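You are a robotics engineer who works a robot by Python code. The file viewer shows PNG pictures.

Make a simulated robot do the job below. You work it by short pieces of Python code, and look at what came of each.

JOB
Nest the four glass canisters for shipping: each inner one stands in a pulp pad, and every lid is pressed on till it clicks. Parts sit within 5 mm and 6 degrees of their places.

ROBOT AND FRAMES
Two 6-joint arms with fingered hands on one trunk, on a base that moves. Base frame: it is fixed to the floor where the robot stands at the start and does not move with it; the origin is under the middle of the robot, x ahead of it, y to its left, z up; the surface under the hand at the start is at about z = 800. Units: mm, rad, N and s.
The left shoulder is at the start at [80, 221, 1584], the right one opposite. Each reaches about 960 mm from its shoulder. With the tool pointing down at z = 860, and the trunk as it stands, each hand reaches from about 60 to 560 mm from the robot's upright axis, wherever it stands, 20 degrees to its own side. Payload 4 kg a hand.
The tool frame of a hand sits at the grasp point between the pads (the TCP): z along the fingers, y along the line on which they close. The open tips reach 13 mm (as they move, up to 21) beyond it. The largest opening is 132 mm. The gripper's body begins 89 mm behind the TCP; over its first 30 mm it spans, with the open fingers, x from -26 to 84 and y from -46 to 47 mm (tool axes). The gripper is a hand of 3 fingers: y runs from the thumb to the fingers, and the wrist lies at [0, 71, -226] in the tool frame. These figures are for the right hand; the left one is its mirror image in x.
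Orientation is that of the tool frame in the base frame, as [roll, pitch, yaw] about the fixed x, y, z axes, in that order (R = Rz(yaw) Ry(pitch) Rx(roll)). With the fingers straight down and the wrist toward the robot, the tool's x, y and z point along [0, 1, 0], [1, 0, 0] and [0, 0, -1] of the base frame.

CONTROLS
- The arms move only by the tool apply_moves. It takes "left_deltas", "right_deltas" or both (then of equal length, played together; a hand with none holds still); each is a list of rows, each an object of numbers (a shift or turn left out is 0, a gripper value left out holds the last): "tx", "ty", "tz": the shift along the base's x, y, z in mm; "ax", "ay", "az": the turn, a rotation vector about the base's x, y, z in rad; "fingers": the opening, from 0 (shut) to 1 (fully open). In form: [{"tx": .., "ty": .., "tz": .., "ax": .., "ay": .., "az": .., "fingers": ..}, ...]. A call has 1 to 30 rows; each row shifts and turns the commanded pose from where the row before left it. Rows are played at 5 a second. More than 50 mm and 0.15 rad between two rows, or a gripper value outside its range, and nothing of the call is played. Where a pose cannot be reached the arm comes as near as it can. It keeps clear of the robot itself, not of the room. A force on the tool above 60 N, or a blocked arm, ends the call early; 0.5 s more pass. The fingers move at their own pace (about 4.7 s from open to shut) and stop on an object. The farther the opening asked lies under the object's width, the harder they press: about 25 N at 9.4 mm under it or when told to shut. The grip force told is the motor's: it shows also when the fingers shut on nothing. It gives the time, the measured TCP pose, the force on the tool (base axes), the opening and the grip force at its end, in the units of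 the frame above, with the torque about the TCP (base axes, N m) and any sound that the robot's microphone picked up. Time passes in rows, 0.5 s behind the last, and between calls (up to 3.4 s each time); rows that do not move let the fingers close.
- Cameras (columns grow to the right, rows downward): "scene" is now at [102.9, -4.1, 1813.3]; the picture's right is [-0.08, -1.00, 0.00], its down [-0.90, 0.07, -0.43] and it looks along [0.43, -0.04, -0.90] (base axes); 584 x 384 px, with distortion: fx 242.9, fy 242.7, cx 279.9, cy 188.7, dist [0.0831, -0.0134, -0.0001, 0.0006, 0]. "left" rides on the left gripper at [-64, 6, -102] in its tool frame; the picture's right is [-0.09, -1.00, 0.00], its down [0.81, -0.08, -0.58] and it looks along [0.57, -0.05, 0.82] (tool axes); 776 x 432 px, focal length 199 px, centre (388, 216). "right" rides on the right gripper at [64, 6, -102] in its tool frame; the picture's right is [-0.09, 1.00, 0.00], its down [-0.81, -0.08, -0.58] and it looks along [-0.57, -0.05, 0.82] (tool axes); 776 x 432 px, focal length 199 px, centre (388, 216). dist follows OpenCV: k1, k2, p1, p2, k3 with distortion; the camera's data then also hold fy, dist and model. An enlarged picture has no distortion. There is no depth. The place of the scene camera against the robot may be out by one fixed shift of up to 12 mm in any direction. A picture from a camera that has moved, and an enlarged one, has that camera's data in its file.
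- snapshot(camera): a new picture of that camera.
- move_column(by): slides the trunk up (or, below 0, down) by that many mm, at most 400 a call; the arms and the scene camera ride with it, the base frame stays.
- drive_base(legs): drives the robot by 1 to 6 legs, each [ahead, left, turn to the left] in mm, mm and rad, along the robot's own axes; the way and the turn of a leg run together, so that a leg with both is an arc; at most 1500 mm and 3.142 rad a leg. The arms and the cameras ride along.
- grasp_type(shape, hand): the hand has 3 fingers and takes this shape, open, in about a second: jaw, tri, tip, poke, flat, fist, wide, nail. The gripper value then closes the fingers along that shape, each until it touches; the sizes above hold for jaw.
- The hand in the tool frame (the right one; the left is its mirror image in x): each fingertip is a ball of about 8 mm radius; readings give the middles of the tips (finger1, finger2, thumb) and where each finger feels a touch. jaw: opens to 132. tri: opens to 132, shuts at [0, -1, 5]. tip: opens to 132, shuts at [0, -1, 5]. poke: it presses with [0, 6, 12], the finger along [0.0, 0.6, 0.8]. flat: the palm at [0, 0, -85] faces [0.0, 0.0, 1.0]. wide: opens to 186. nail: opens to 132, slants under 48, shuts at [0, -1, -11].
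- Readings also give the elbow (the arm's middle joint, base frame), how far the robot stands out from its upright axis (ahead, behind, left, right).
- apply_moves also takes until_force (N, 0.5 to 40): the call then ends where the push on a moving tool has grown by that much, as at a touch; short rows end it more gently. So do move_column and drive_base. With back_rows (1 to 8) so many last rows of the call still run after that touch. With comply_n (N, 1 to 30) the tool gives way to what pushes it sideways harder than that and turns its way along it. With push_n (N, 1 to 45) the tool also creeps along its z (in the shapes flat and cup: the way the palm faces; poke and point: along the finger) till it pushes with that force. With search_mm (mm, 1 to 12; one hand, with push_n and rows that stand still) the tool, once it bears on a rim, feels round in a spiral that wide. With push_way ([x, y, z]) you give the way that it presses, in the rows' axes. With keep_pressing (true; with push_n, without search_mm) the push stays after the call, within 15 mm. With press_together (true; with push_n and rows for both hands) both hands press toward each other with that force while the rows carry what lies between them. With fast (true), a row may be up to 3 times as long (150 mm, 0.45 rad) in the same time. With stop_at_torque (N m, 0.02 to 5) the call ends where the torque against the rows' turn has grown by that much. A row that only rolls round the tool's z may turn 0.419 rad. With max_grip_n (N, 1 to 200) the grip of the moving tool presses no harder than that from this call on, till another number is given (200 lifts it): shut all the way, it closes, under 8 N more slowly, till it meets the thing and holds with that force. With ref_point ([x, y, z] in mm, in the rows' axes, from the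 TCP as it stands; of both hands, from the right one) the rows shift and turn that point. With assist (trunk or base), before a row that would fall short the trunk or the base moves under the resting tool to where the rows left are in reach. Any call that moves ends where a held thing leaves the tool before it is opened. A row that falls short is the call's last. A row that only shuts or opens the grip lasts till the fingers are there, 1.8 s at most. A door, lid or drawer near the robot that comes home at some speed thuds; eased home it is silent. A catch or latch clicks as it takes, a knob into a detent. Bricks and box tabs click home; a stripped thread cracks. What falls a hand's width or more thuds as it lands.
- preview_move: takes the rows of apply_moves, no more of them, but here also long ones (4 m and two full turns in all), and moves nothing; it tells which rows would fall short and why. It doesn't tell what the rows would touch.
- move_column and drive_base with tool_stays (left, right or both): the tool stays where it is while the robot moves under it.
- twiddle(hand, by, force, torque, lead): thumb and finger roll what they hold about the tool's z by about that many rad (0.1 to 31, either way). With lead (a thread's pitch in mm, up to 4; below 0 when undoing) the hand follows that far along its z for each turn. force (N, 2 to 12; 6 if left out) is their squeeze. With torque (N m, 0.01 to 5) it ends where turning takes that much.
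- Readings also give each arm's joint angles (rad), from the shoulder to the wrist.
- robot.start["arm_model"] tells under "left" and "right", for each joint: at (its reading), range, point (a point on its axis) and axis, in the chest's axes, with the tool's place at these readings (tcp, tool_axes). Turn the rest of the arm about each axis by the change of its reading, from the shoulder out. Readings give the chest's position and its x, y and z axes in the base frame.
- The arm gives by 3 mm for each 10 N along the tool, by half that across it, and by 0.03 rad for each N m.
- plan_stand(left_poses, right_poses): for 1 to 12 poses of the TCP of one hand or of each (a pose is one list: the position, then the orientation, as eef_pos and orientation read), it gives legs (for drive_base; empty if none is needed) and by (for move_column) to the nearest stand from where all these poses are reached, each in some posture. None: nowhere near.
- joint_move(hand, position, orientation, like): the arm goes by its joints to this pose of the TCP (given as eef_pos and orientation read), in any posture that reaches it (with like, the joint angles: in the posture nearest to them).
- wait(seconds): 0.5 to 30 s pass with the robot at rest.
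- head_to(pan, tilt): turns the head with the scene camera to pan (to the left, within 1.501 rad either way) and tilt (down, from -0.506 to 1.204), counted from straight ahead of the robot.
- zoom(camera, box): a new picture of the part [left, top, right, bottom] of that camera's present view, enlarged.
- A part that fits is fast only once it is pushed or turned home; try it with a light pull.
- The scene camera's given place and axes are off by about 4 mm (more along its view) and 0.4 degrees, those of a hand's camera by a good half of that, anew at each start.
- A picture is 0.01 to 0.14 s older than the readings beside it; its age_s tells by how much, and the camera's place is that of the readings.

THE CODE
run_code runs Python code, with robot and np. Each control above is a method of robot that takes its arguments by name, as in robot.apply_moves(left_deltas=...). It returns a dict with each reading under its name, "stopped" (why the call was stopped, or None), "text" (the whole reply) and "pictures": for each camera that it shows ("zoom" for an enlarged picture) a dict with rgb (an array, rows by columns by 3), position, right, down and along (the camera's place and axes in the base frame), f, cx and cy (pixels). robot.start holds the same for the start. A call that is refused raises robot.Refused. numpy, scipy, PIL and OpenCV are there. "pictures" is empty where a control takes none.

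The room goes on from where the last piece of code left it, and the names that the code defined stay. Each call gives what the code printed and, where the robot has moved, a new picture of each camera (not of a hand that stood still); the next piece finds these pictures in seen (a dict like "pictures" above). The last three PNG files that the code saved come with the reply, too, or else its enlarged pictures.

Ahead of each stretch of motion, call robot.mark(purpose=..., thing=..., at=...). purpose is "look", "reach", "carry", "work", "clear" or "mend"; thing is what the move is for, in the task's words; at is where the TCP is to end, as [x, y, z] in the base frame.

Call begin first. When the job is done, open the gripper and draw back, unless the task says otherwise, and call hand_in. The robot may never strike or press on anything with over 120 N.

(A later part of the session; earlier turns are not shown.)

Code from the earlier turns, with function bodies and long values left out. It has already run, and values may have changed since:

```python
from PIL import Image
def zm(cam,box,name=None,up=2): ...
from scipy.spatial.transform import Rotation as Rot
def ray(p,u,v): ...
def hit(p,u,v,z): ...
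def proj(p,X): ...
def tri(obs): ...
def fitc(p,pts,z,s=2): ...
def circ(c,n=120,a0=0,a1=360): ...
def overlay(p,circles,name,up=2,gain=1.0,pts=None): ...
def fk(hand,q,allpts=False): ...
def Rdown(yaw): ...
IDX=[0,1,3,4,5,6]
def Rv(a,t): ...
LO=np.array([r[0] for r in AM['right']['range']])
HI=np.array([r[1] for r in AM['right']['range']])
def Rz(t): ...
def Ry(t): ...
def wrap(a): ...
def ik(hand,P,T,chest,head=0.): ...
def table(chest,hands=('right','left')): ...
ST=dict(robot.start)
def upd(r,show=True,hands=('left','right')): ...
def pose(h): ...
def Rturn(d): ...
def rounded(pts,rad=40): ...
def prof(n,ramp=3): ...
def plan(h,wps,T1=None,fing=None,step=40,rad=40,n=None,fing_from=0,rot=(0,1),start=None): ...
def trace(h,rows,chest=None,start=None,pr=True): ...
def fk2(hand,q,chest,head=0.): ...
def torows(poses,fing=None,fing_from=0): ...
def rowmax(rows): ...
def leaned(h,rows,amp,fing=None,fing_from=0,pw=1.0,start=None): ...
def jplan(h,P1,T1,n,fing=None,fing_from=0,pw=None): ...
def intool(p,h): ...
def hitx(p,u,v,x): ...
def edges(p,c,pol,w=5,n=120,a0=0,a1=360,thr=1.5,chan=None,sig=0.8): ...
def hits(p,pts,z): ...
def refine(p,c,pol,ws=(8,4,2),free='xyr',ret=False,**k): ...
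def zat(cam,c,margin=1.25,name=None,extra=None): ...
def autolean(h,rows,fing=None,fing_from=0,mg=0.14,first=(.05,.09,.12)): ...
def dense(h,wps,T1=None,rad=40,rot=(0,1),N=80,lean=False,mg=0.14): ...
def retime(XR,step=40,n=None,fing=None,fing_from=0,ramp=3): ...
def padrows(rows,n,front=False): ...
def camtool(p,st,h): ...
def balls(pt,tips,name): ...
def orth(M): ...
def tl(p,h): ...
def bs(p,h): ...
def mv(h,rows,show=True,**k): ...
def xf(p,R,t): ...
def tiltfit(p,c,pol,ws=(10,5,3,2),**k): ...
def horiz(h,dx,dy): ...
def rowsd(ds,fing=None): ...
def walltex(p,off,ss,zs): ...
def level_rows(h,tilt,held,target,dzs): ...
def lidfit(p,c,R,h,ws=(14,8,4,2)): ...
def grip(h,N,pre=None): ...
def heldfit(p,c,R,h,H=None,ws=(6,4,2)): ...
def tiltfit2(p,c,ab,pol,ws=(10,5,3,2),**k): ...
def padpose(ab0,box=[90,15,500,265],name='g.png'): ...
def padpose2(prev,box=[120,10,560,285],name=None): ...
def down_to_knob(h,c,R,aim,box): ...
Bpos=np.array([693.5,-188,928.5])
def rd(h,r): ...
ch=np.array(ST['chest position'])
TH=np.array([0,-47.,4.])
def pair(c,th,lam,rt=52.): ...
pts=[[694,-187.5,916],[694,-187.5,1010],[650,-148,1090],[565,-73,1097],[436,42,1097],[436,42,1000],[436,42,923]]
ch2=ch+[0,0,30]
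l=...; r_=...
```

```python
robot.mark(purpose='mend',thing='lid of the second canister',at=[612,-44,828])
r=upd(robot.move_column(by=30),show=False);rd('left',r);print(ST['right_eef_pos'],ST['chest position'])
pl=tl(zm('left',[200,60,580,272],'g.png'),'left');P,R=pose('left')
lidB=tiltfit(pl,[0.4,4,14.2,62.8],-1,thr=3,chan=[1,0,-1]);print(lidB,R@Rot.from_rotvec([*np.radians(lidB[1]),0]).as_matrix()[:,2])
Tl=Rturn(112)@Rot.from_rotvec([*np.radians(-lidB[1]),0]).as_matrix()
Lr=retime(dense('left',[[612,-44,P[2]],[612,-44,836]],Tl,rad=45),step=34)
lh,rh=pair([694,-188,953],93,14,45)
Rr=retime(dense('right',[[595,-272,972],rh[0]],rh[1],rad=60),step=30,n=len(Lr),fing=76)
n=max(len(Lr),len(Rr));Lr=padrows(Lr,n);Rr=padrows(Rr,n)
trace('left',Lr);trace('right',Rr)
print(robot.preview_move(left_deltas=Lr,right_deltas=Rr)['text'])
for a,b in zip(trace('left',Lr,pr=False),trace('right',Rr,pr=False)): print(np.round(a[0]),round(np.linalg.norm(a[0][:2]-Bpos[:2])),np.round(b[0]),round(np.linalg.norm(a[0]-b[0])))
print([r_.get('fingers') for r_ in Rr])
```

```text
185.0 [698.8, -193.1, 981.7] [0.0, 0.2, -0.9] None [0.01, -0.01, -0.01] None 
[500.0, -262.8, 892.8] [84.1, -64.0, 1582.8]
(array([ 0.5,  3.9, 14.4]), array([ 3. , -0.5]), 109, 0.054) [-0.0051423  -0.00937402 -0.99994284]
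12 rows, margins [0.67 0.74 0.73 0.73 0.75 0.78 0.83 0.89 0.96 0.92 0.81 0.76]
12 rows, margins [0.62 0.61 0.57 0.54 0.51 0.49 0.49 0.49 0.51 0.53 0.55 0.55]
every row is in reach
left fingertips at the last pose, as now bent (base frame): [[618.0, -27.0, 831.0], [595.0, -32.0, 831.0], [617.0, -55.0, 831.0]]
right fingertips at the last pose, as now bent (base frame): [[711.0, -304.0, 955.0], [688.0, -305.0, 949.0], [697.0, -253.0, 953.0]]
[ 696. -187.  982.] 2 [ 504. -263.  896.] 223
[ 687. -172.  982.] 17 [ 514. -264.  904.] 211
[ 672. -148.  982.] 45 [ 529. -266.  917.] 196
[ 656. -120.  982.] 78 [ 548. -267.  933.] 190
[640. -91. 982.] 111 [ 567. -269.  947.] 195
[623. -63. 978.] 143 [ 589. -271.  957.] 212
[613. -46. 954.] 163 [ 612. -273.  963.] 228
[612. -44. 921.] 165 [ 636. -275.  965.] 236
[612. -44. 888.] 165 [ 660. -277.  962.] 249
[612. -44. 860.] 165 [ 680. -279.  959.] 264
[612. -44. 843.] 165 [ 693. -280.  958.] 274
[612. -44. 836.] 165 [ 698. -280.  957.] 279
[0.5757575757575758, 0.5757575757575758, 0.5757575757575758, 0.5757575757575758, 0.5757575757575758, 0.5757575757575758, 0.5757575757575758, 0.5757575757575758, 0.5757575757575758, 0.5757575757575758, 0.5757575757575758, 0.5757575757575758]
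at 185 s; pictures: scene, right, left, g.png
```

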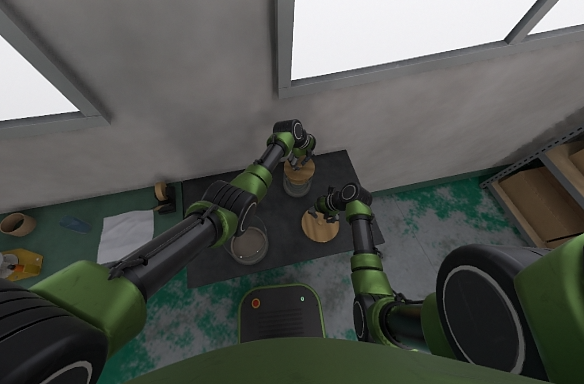

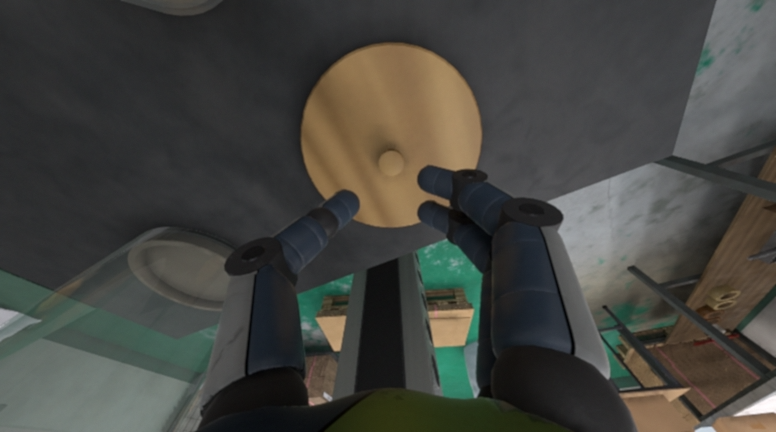

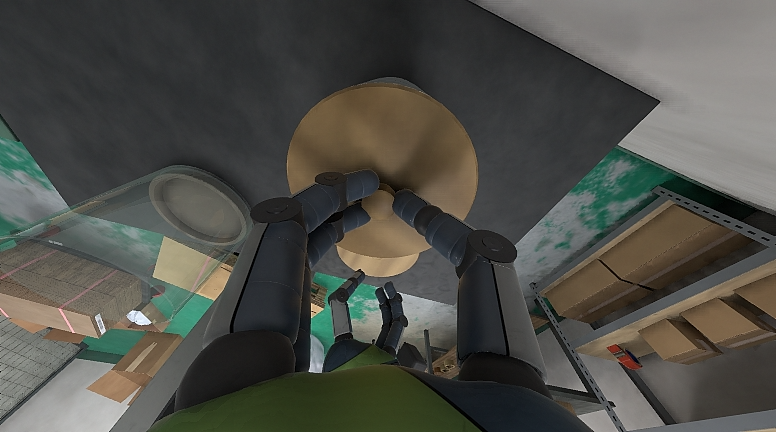

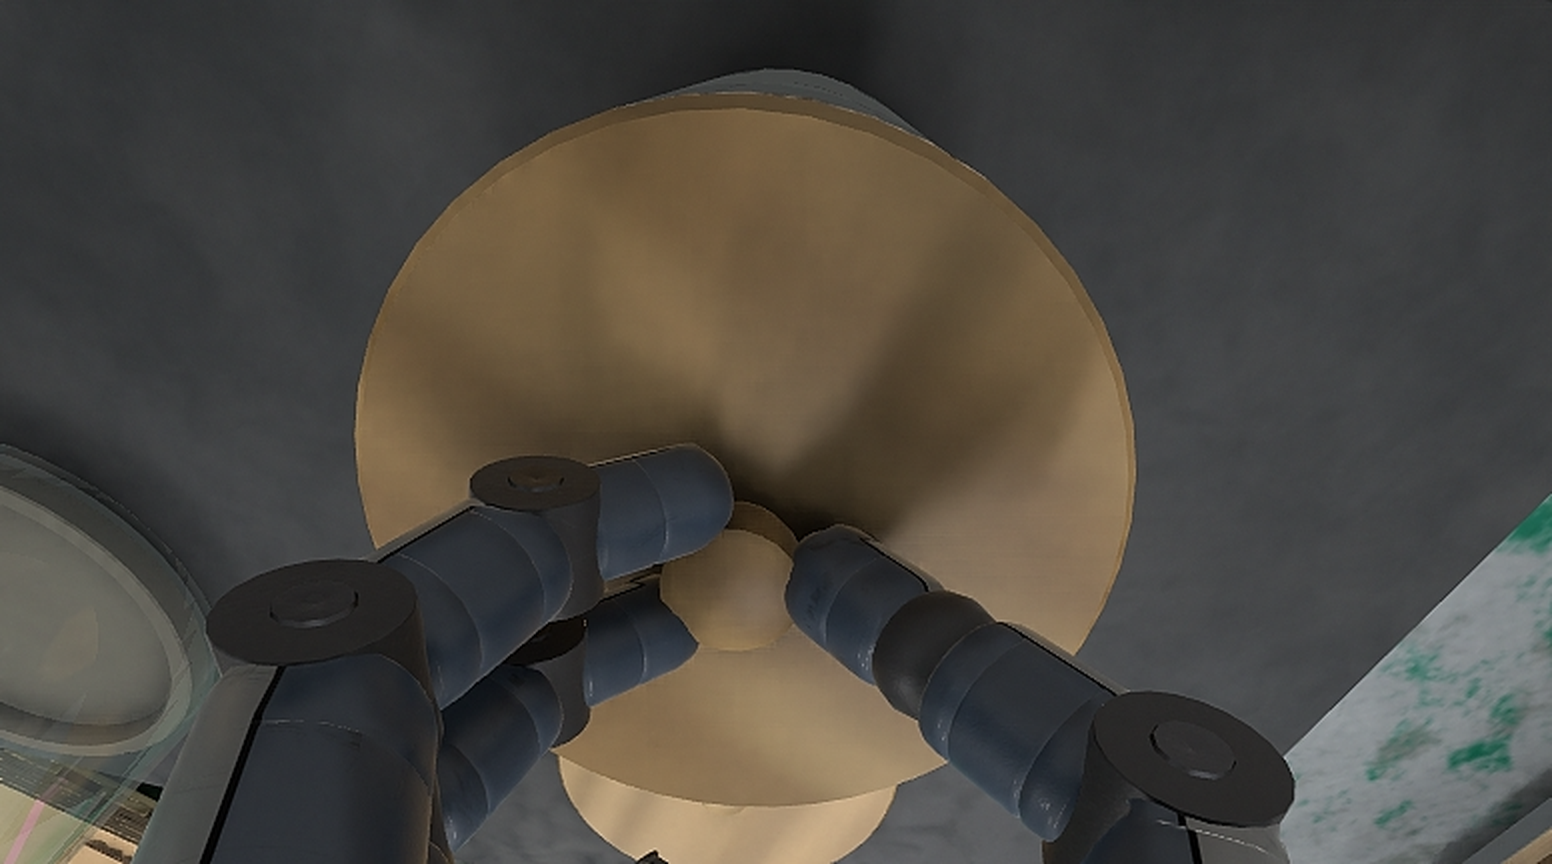

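```python
r=upd(robot.apply_moves(left_deltas=Lr,right_deltas=Rr),show=False);rd('left',r)
assert r['stopped'] is None
r=mv('left',rowsd([[0,0,-4],[0,0,-3],[0,0,-2],[0,0,-1.5],[0,0,-1.5]]),until_force=2.5);print(ST['right_eef_pos'],ST['right_fingertips'],ST['right_width'])
p=robot.snapshot(camera='right')['pictures']['right'];Image.fromarray(p['rgb']).resize((1552,864),Image.LANCZOS).save('r.png')
```

```text
187.9 [610.1, -42.3, 834.8] [0.6, 1.0, -0.7] None [0.01, -0.05, 0.0] None 
time_s: 189.2
left_eef_pos: [612.1, -43.0, 828.1]
left_orientation: [3.085, -0.004, -2.758]
left_contact_force: [0.5, -0.2, 0.3]
left_torque: [0.04, 0.03, 0.01]
left_width: 13.0
left_grasp_force: 25.1
left_shape: jaw
left_fingertips: [[-12.0, 12.9, 5.4], [11.8, 17.3, 4.8], [0.1, -12.1, 3.3]]
left_touch: [[-8.0, 10.5, 5.0], [7.9, 13.0, 4.7], [0.6, -7.1, 4.2]]
robot x, y, heading: [82.6, -64.3, -0.002]
chest position: [85.8, -63.8, 1583.4]
stopped in row 4 (left hand): the force on the tool changed by as much as was asked; the commanded pose now lies on the row's line, as far along as the tool got
[697.4, -279.2, 956.7] [[12.6, 46.4, 4.4], [-12.1, 46.1, 5.1], [-0.4, -47.7, 4.4]] 75.1
at 189 s; pictures: scene, right, left, r.png
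```

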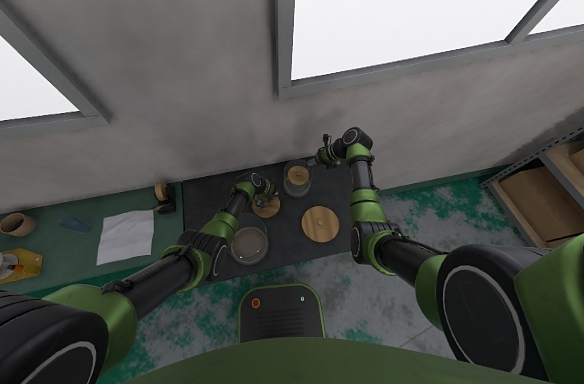

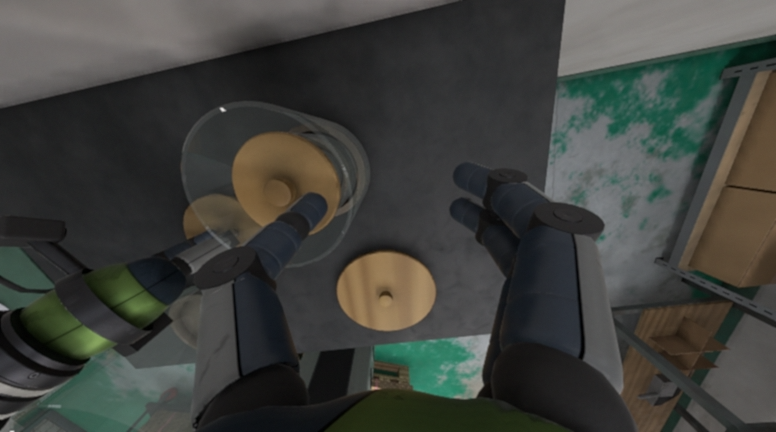

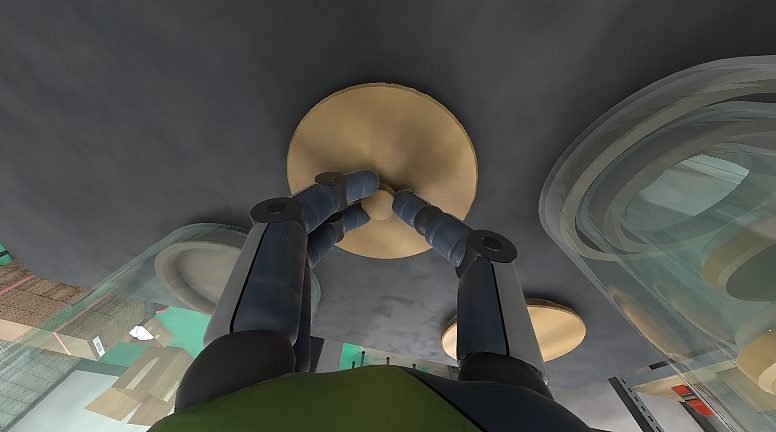

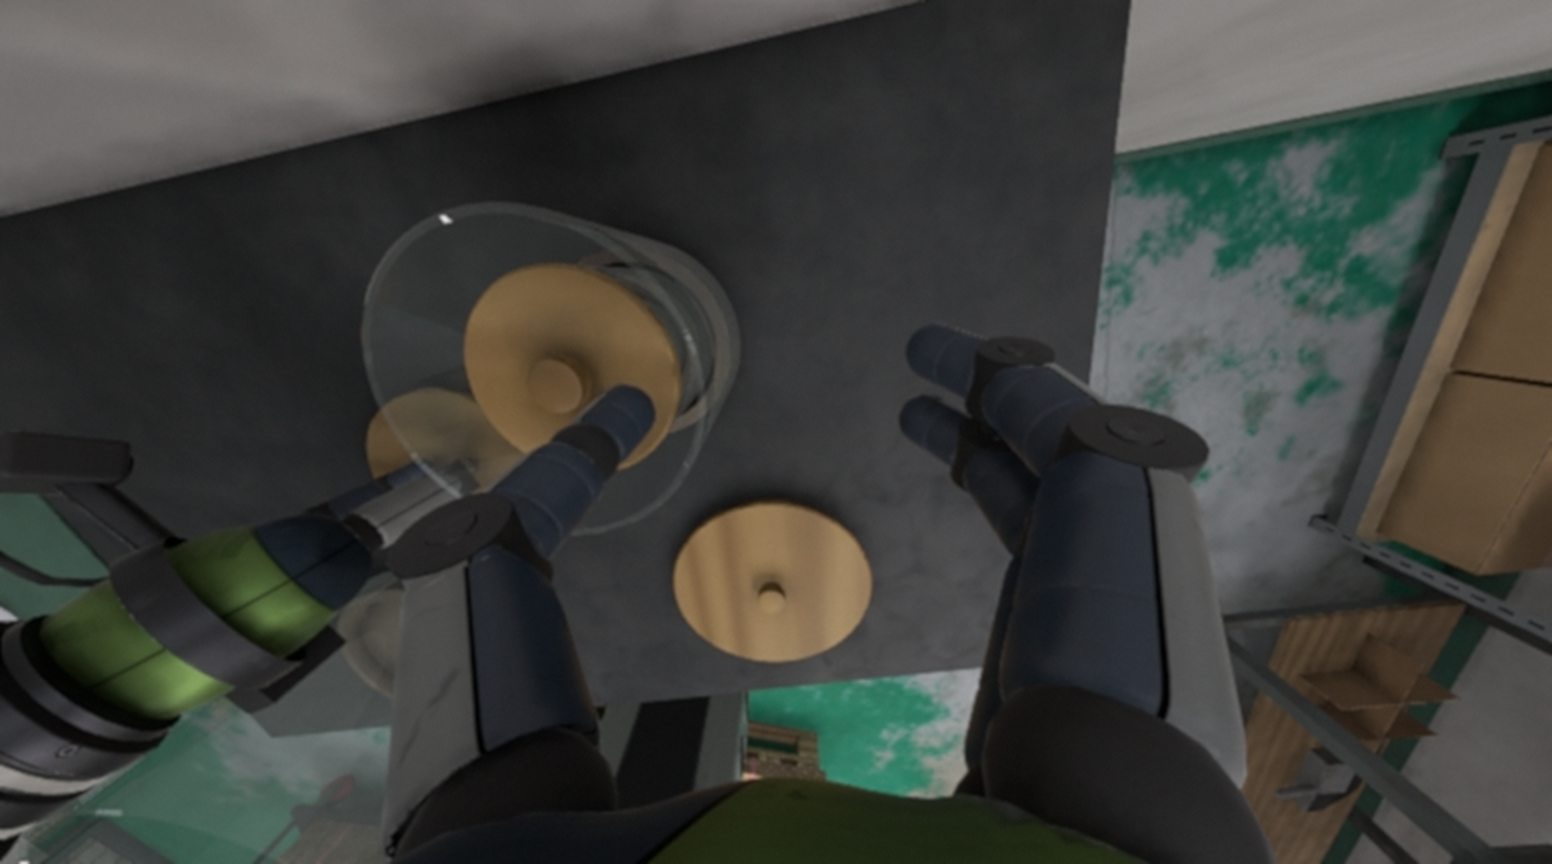

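```python
prz=zm('right',[110,90,450,280]);pr=bs(prz,'right')
rimR=refine(pr,[694,-188,928.5,63],-1,ws=(12,6,3,2),free='xyz',thr=.6);print('rim by right',rimR)
print('lid C',tiltfit(pr,[*rimR[0][:2],904,45.8],-1,thr=3,chan=[1,0,-1]))
P,R=pose('left');lidBpos=P+R@lidB[0];print(lidBpos)
lh,_=pair([rimR[0][0]+1.5,rimR[0][1]+1,953],93,14,45)
rows=retime(dense('left',[[622,-49,970],lh[0]],lh[1],rad=50,rot=(.15,1)),step=30,fing=76)
for a in trace('left',rows): print(np.round(a[0]),round(np.linalg.norm((a[0]+a[1]@TH)[:2]-Bpos[:2])))
assert abs(rimR[0][0]-694)<6 and abs(rimR[0][1]+188)<6
robot.mark(purpose='reach',thing='second canister',at=[688,-88,921])
r=mv('left',[dict(fingers=27/132)]+rows)
```

```text
rim by right (array([ 695.6, -188.5,  927.9,   63. ]), (97, 0.08))
lid C (array([ 696. , -190.1,  903. ]), array([1.9, 0.6]), 148, 0.092)
[609.82174503 -38.84222986 813.94576029]
10 rows, margins [0.75 0.85 0.99 0.99 0.92 0.88 0.89 0.93 0.96 0.97]
[612. -43. 834.] 120
[614. -44. 849.] 119
[615. -45. 874.] 117
[617. -46. 902.] 115
[620. -48. 931.] 113
[631. -55. 955.] 101
[654. -70. 963.] 78
[674. -84. 960.] 59
[687. -93. 958.] 49
[691. -96. 957.] 45
time_s: 192.7
left_eef_pos: [693.7, -96.5, 958.9]
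left_orientation: [-3.139, 0.242, -3.092]
left_contact_force: [-0.1, 0.0, 0.0]
left_torque: [0.01, -0.01, 0.03]
left_width: 76.3
left_grasp_force: 0.2
left_shape: jaw
left_fingertips: [[-12.3, 44.7, 4.3], [11.7, 45.6, 4.4], [0.3, -47.3, 4.0]]
robot x, y, heading: [82.6, -64.3, -0.002]
chest position: [85.7, -64.0, 1583.4]
at 193 s; pictures: scene, left, 382_zoom.png
```

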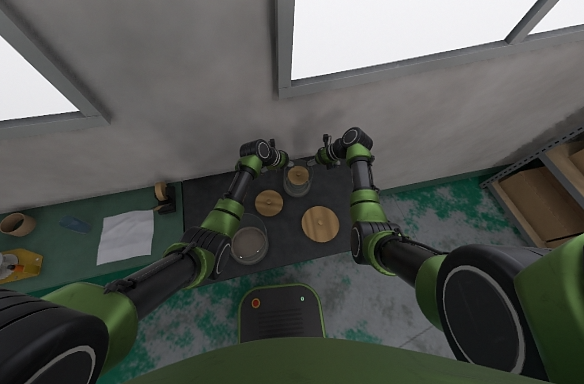

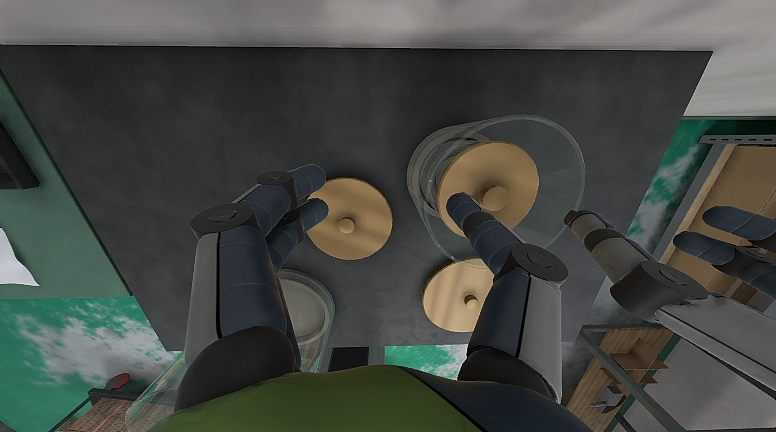

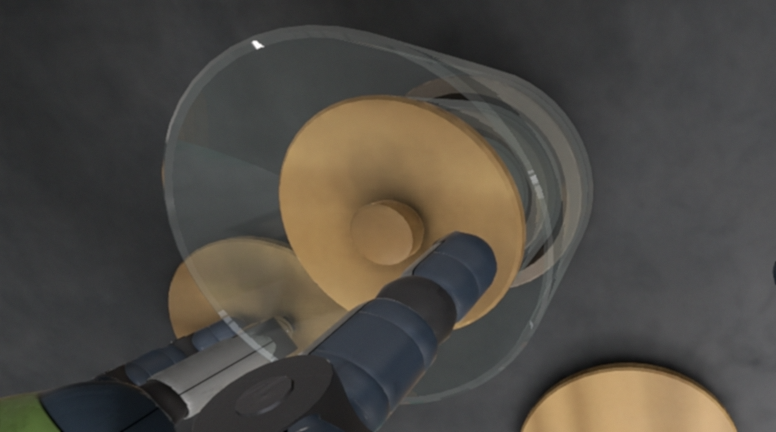

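```python
BOX={'left':[330,90,670,280],'right':[110,90,450,280]}
yv=np.array([np.cos(np.radians(93)),np.sin(np.radians(93)),0]);xv=np.array([yv[1],-yv[0],0])
def rimfit(h,c,box=None,name=None,ws=(12,6,3,2)):
    p=bs(zm(h,box or BOX[h]),h);o=refine(p,[*c,63],-1,ws=ws,free='xyz',thr=.6)
    t=tiltfit(p,o[0],-1,ws=(3,2),thr=.6)
    P,R=pose(h);tip=P+R@np.array(ST[h+'_fingertips'][2]);d=tip-t[0]
    print(h,'rim',o,t,'thumb (fwd,side,z)',np.round([d@xv,d@yv,d[2]],1))
    if name: overlay(p,[o[0]],name,gain=1.5,pts=proj(p,tip[None]))
    return t[0],tip,p
cl,tipl,p_=rimfit('left',[696.5,-187.5,928],name='l.png');print('lid C',refine(p_,[*cl[:2],903,45.8],-1,ws=(8,4,2),free='xyz',thr=3,chan=[1,0,-1],a0=150,a1=330))
cr,tipr,p_=rimfit('right',[695.6,-188.5,928],name='r.png');print('lid C',refine(p_,[*cr[:2],903,45.8],-1,ws=(8,4,2),free='xyz',thr=3,chan=[1,0,-1],a0=30,a1=210))
```

```text
left rim (array([ 697.3, -190.1,  927.1,   63. ]), (89, 0.07)) (array([ 697.3, -190.1,  927.1]), array([0. , 0.1]), 135, 0.065) thumb (fwd,side,z) [ 1.8 46.3 28. ]
lid C (array([ 697. , -190.1,  902. ,   45.8]), (84, 0.01))
right rim (array([ 695.7, -188.4,  927.7,   63. ]), (100, 0.13)) (array([ 695.6, -188.5,  928.1]), array([-0.4, -0.2]), 145, 0.07) thumb (fwd,side,z) [ -2.8 -42.9  24.3]
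lid C (array([ 695.5, -189.5,  903.5,   45.8]), (85, 0.08))
at 193 s; pictures: l.png, r.png
```

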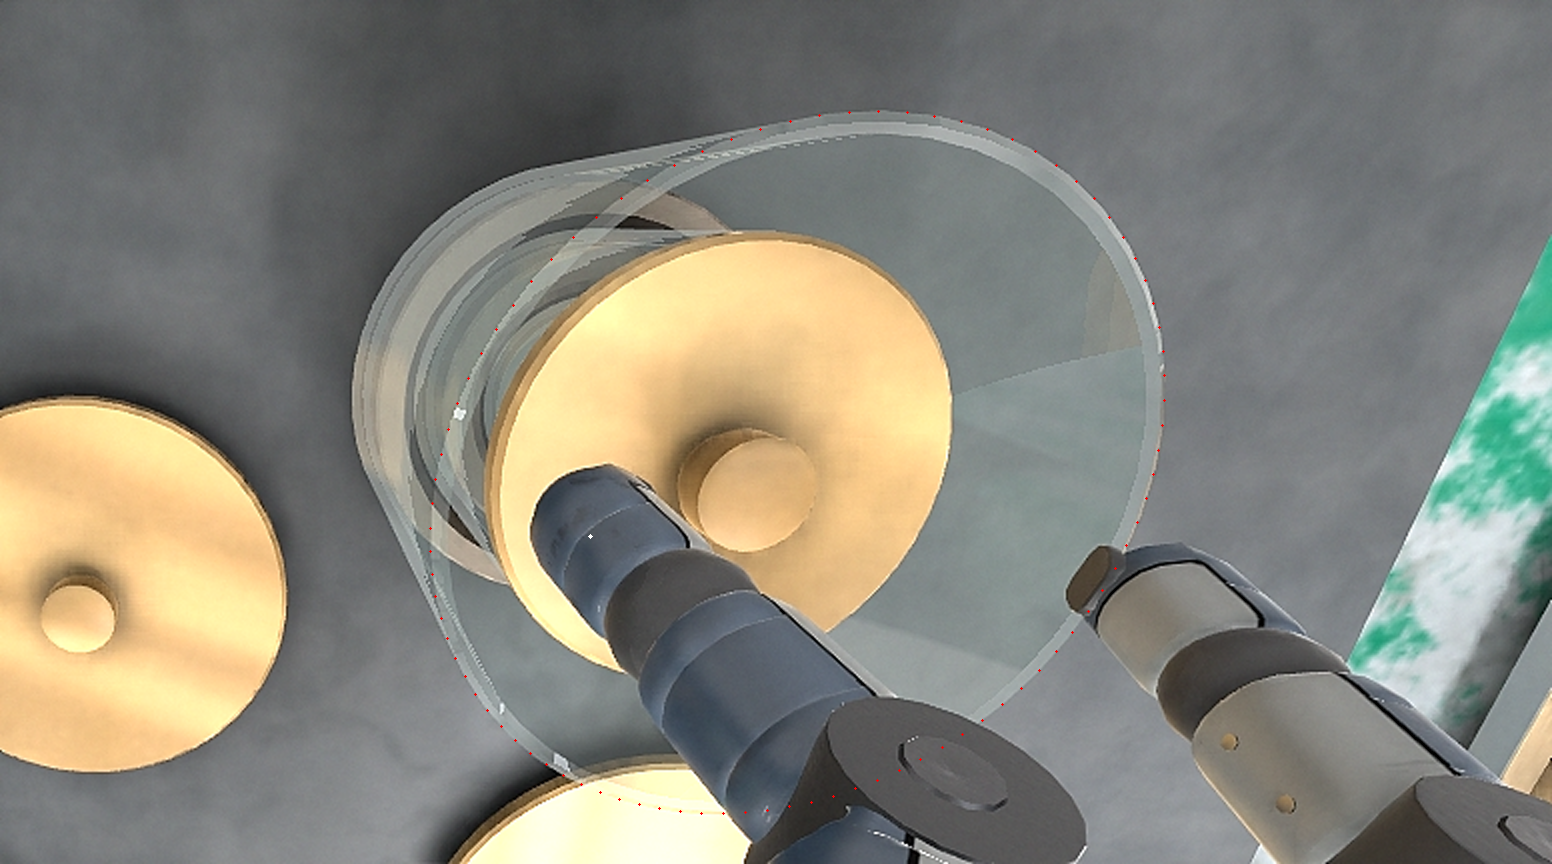

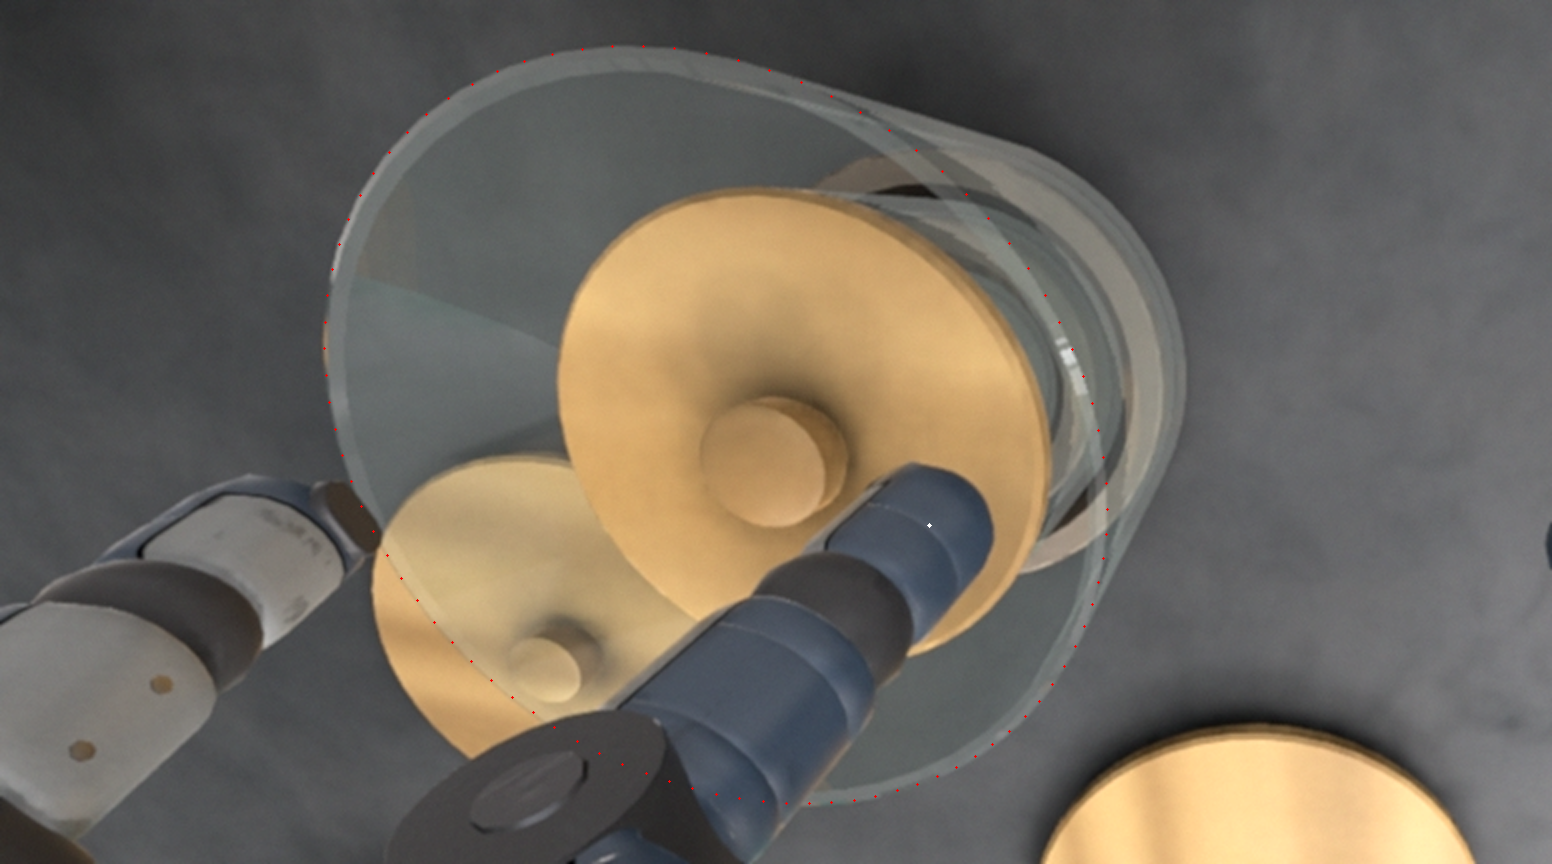

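```python
def V(f,s,z): return f*xv+s*yv+np.array([0,0,z])
def both(Ls,Rs,**k):
    r=upd(robot.apply_moves(left_deltas=rowsd(Ls),right_deltas=rowsd(Rs),**k),show=False)
    Pl,Pr=pose('left')[0],pose('right')[0]
    print(ST['time_s'],'span',round((Pl-Pr)@yv,1),'skew',round((Pl-Pr)@xv,1),r.get('heard'),r['stopped'])
    for h in('left','right'): print('  ',h,ST[h+'_eef_pos'],'F',ST[h+'_contact_force'],'T',ST[h+'_torque'],'thumb',ST[h+'_fingertips'][2],'touch',r.get(h+'_touch'),'w',ST[h+'_width'],ST[h+'_grasp_force'])
    return r
Lw=np.array([[1.8,46.3,28],[1,46.5,23],[.3,46.7,14],[0,47,4],[0,47.5,-4],[0,48.5,-9],[0,50,-11],[0,52,-11],[0,54,-11]])
Rw=np.array([[-2.5,-43.2,24.3],[-1.3,-45,20],[-.3,-46.5,12],[0,-47,3],[0,-47.5,-4],[0,-48.5,-9],[0,-50,-11],[0,-52,-11],[0,-54,-11]])
r=both([V(*d) for d in np.diff(Lw,axis=0)],[V(*d) for d in np.diff(Rw,axis=0)],until_force=12)
cl,tipl,p_=rimfit('left',cl,[370,100,740,306],name='l.png');cr,tipr,p_=rimfit('right',cr,[36,100,406,306],name='r.png')
```

```text
195.1 span 199.6 skew 1.3 None None
   left [690.4, -89.1, 917.2] F [0.1, -1.4, -0.5] T [-0.02, -0.03, 0.02] thumb [-0.2, -48.2, 3.9] touch [None, None, [0.8, -40.1, 3.5]] w 76.8 0.0
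   right [699.5, -288.5, 922.1] F [0.0, 1.9, -0.5] T [0.01, -0.03, -0.04] thumb [0.4, -48.1, 3.9] touch [None, None, [0.8, -40.0, 4.0]] w 77.2 0.0
left rim (array([ 697.7, -188.7,  926.3,   63. ]), (83, 0.11)) (array([ 697.8, -188.8,  926.1]), array([-0.1,  0.2]), 127, 0.061) thumb (fwd,side,z) [ -1.2  51.7 -12.4]
right rim (array([ 694.6, -188.2,  929.1,   63. ]), (81, 0.07)) (array([ 694.7, -188.2,  929.2]), array([-0.1,  0.1]), 127, 0.059) thumb (fwd,side,z) [  0.8 -52.3 -10.8]
at 195 s; pictures: scene, right, left, l.png, r.png
```

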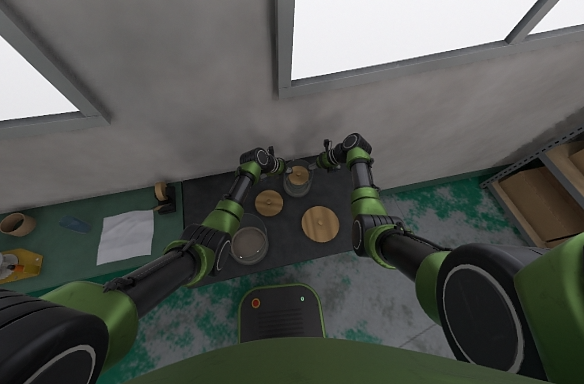

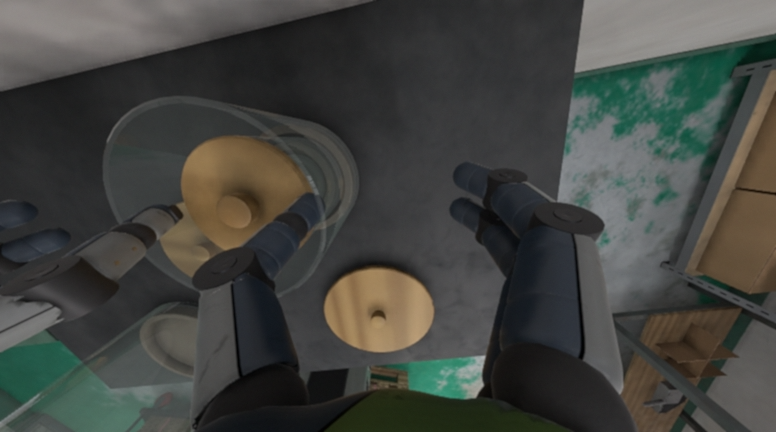

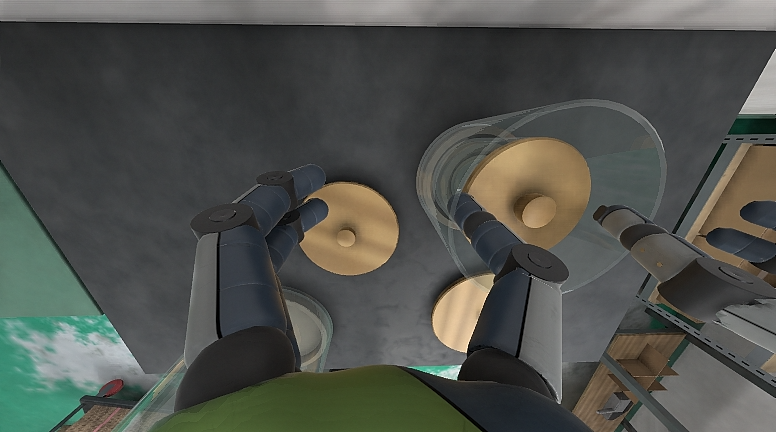

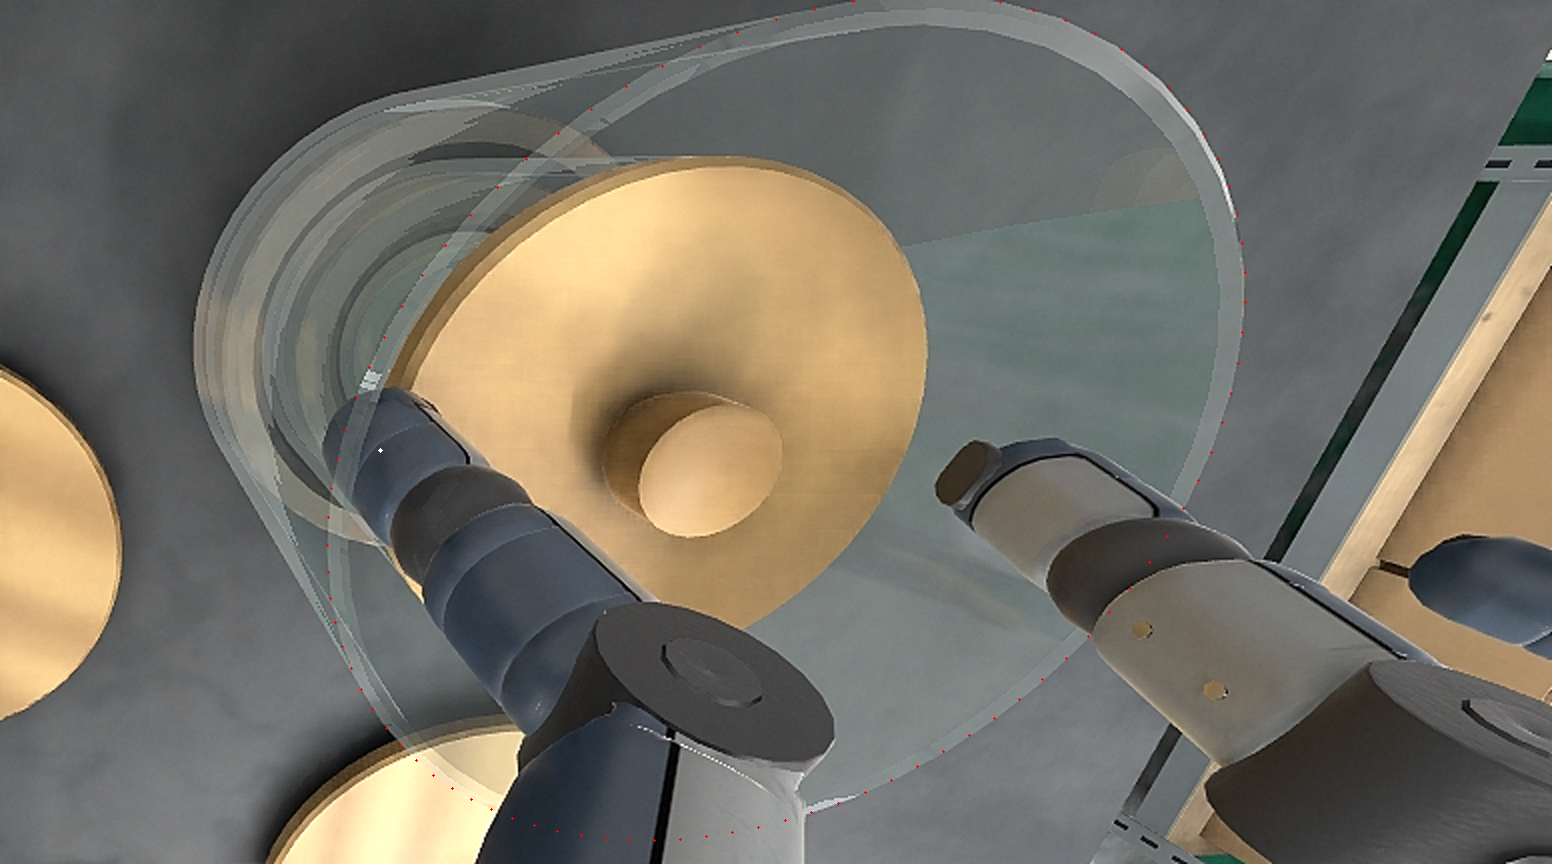

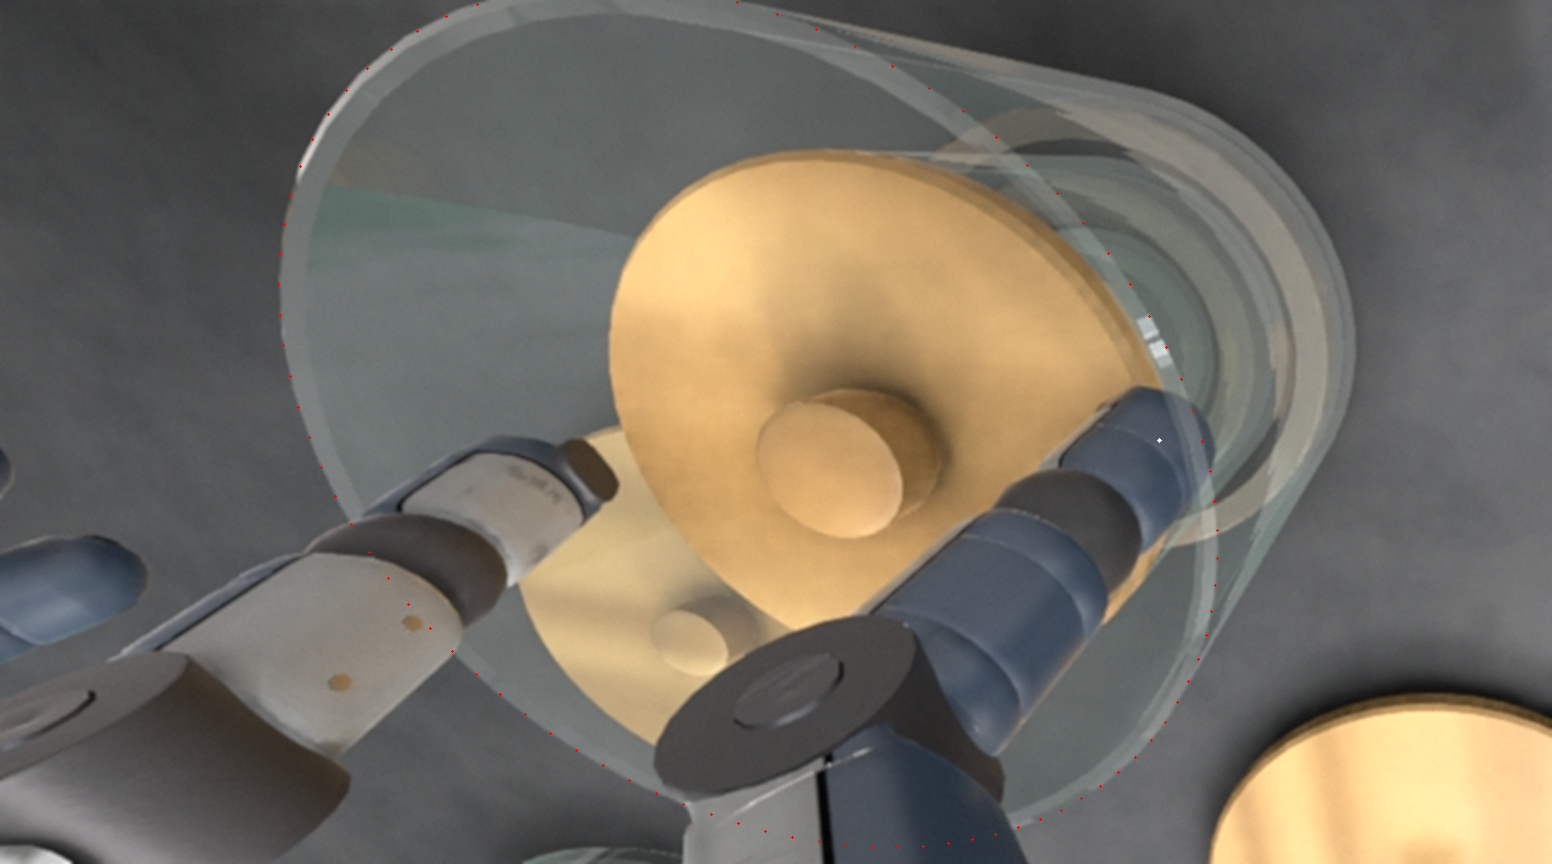

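```python
for i in range(3):
    r=both([V(0,1.5,0)]*2,[V(0,-1.5,0)]*2)
    if abs(ST['left_contact_force'][1])>18: break
```

```text
196.1 span 202.9 skew 0.7 None None
   left [691.2, -87.6, 918.3] F [1.4, -5.2, 0.1] T [-0.02, 0.01, -0.01] thumb [-0.1, -50.5, 4.1] touch [None, None, [1.3, -42.3, 3.6]] w 78.2 0.0
   right [701.1, -290.3, 922.5] F [0.1, 3.8, 0.3] T [0.03, 0.01, -0.03] thumb [-0.3, -49.4, 3.7] touch [None, None, [1.0, -43.3, 3.2]] w 77.8 0.1
197.1 span 208.0 skew 1.0 None None
   left [690.7, -85.4, 918.7] F [1.7, -9.8, -1.9] T [0.04, -0.01, 0.05] thumb [-0.1, -51.8, 3.9] touch [None, None, [1.8, -43.9, 4.2]] w 78.7 0.0
   right [700.6, -293.2, 921.1] F [-0.5, 10.6, 0.3] T [0.05, 0.01, 0.02] thumb [-0.3, -49.4, 3.7] touch [None, None, [1.1, -44.8, 4.2]] w 77.8 0.0
198.1 span 207.9 skew 1.5 None None
   left [691.0, -85.2, 919.0] F [1.2, -16.0, -2.3] T [0.05, 0.0, 0.03] thumb [-0.1, -51.8, 3.9] touch [None, None, [1.0, -44.3, 4.0]] w 79.5 0.1
   right [700.4, -292.9, 921.5] F [-0.7, 16.8, 0.8] T [0.07, 0.0, 0.02] thumb [0.5, -51.0, 4.7] touch [None, None, [1.4, -44.9, 4.5]] w 79.4 0.0
at 198 s; pictures: scene, right, left
```

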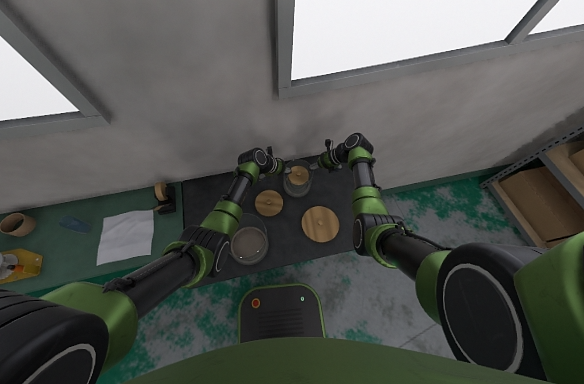

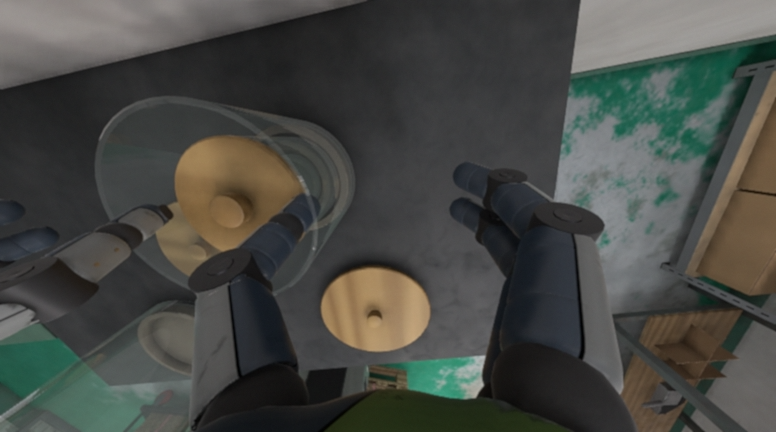

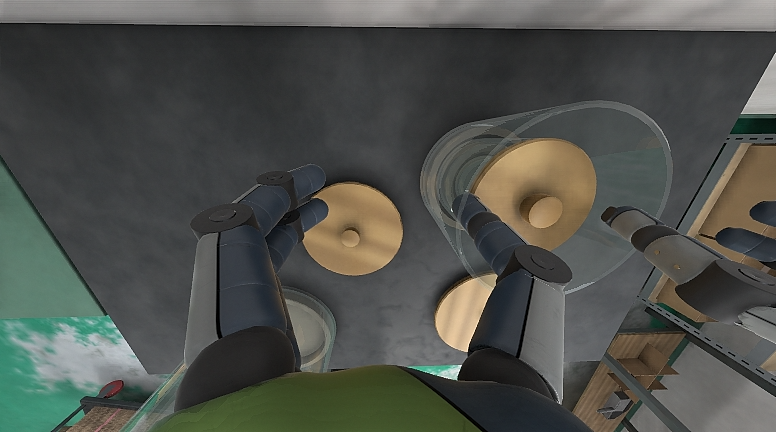

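```python
BL,BR=[370,85,760,302],[26,85,416,302]
cl,tipl,p_=rimfit('left',cl,BL);cr,tipr,p_=rimfit('right',cr,BR)
def intool(h,c): P,R=pose(h);return R.T@(c-P)
def inbase(h,c): P,R=pose(h);return P+R@c
tL,tR=intool('left',cl),intool('right',cr);print(tL,tR)
robot.mark(purpose='carry',thing='second canister',at=[430,145,926])
up=[V(0,0,z) for z in (1.5,2.5,2.5,1.5)]
r=both(up,up)
cl,tipl,p_=rimfit('left',inbase('left',tL),BL,name='l.png');cr,tipr,p_=rimfit('right',inbase('right',tR),BR,name='r.png')
print(intool('left',cl),intool('right',cr))
```

```text
left rim (array([ 698.4, -189.8,  927.7,   63. ]), (88, 0.08)) (array([ 698.5, -189.9,  927.5]), array([-0.1,  0.2]), 135, 0.053) thumb (fwd,side,z) [ -1.2  53.1 -11.9]
right rim (array([ 695.3, -187.7,  929. ,   63. ]), (94, 0.07)) (array([ 695.4, -187.6,  928.9]), array([0. , 0.1]), 139, 0.057) thumb (fwd,side,z) [  0.8 -54.4 -11.5]
[  -4.19948552 -105.00082508   -6.91238404] [   2.66955029 -105.46459487   -6.15976711]
199.5 span 205.8 skew 0.2 None None
   left [688.3, -86.4, 925.3] F [1.6, -21.2, -4.4] T [0.1, 0.01, 0.0] thumb [-0.3, -49.0, 4.0] touch [None, None, [1.0, -43.0, 3.5]] w 77.5 0.0
   right [698.9, -291.9, 925.2] F [-0.6, 21.3, -4.5] T [-0.11, 0.04, 0.06] thumb [0.5, -50.6, 3.8] touch [None, None, [0.5, -43.6, 3.5]] w 77.4 0.0
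left rim (array([ 695.6, -190. ,  932. ,   63. ]), (73, 0.14)) (array([ 695.7, -189.4,  932.8]), array([0.8, 0.3]), 136, 0.06) thumb (fwd,side,z) [ -1.   54.2 -10.9]
right rim (array([ 693.8, -189. ,  934.2,   63. ]), (73, 0.17)) (array([ 693.6, -188.2,  933. ]), array([ 0.9, -0.2]), 140, 0.039) thumb (fwd,side,z) [  0.9 -53.2 -11.1]
[  -4.1360459  -103.28573385   -5.91272421] [   2.67656646 -103.86484566   -6.8956383 ]
at 200 s; pictures: scene, right, left, l.png, r.png
```

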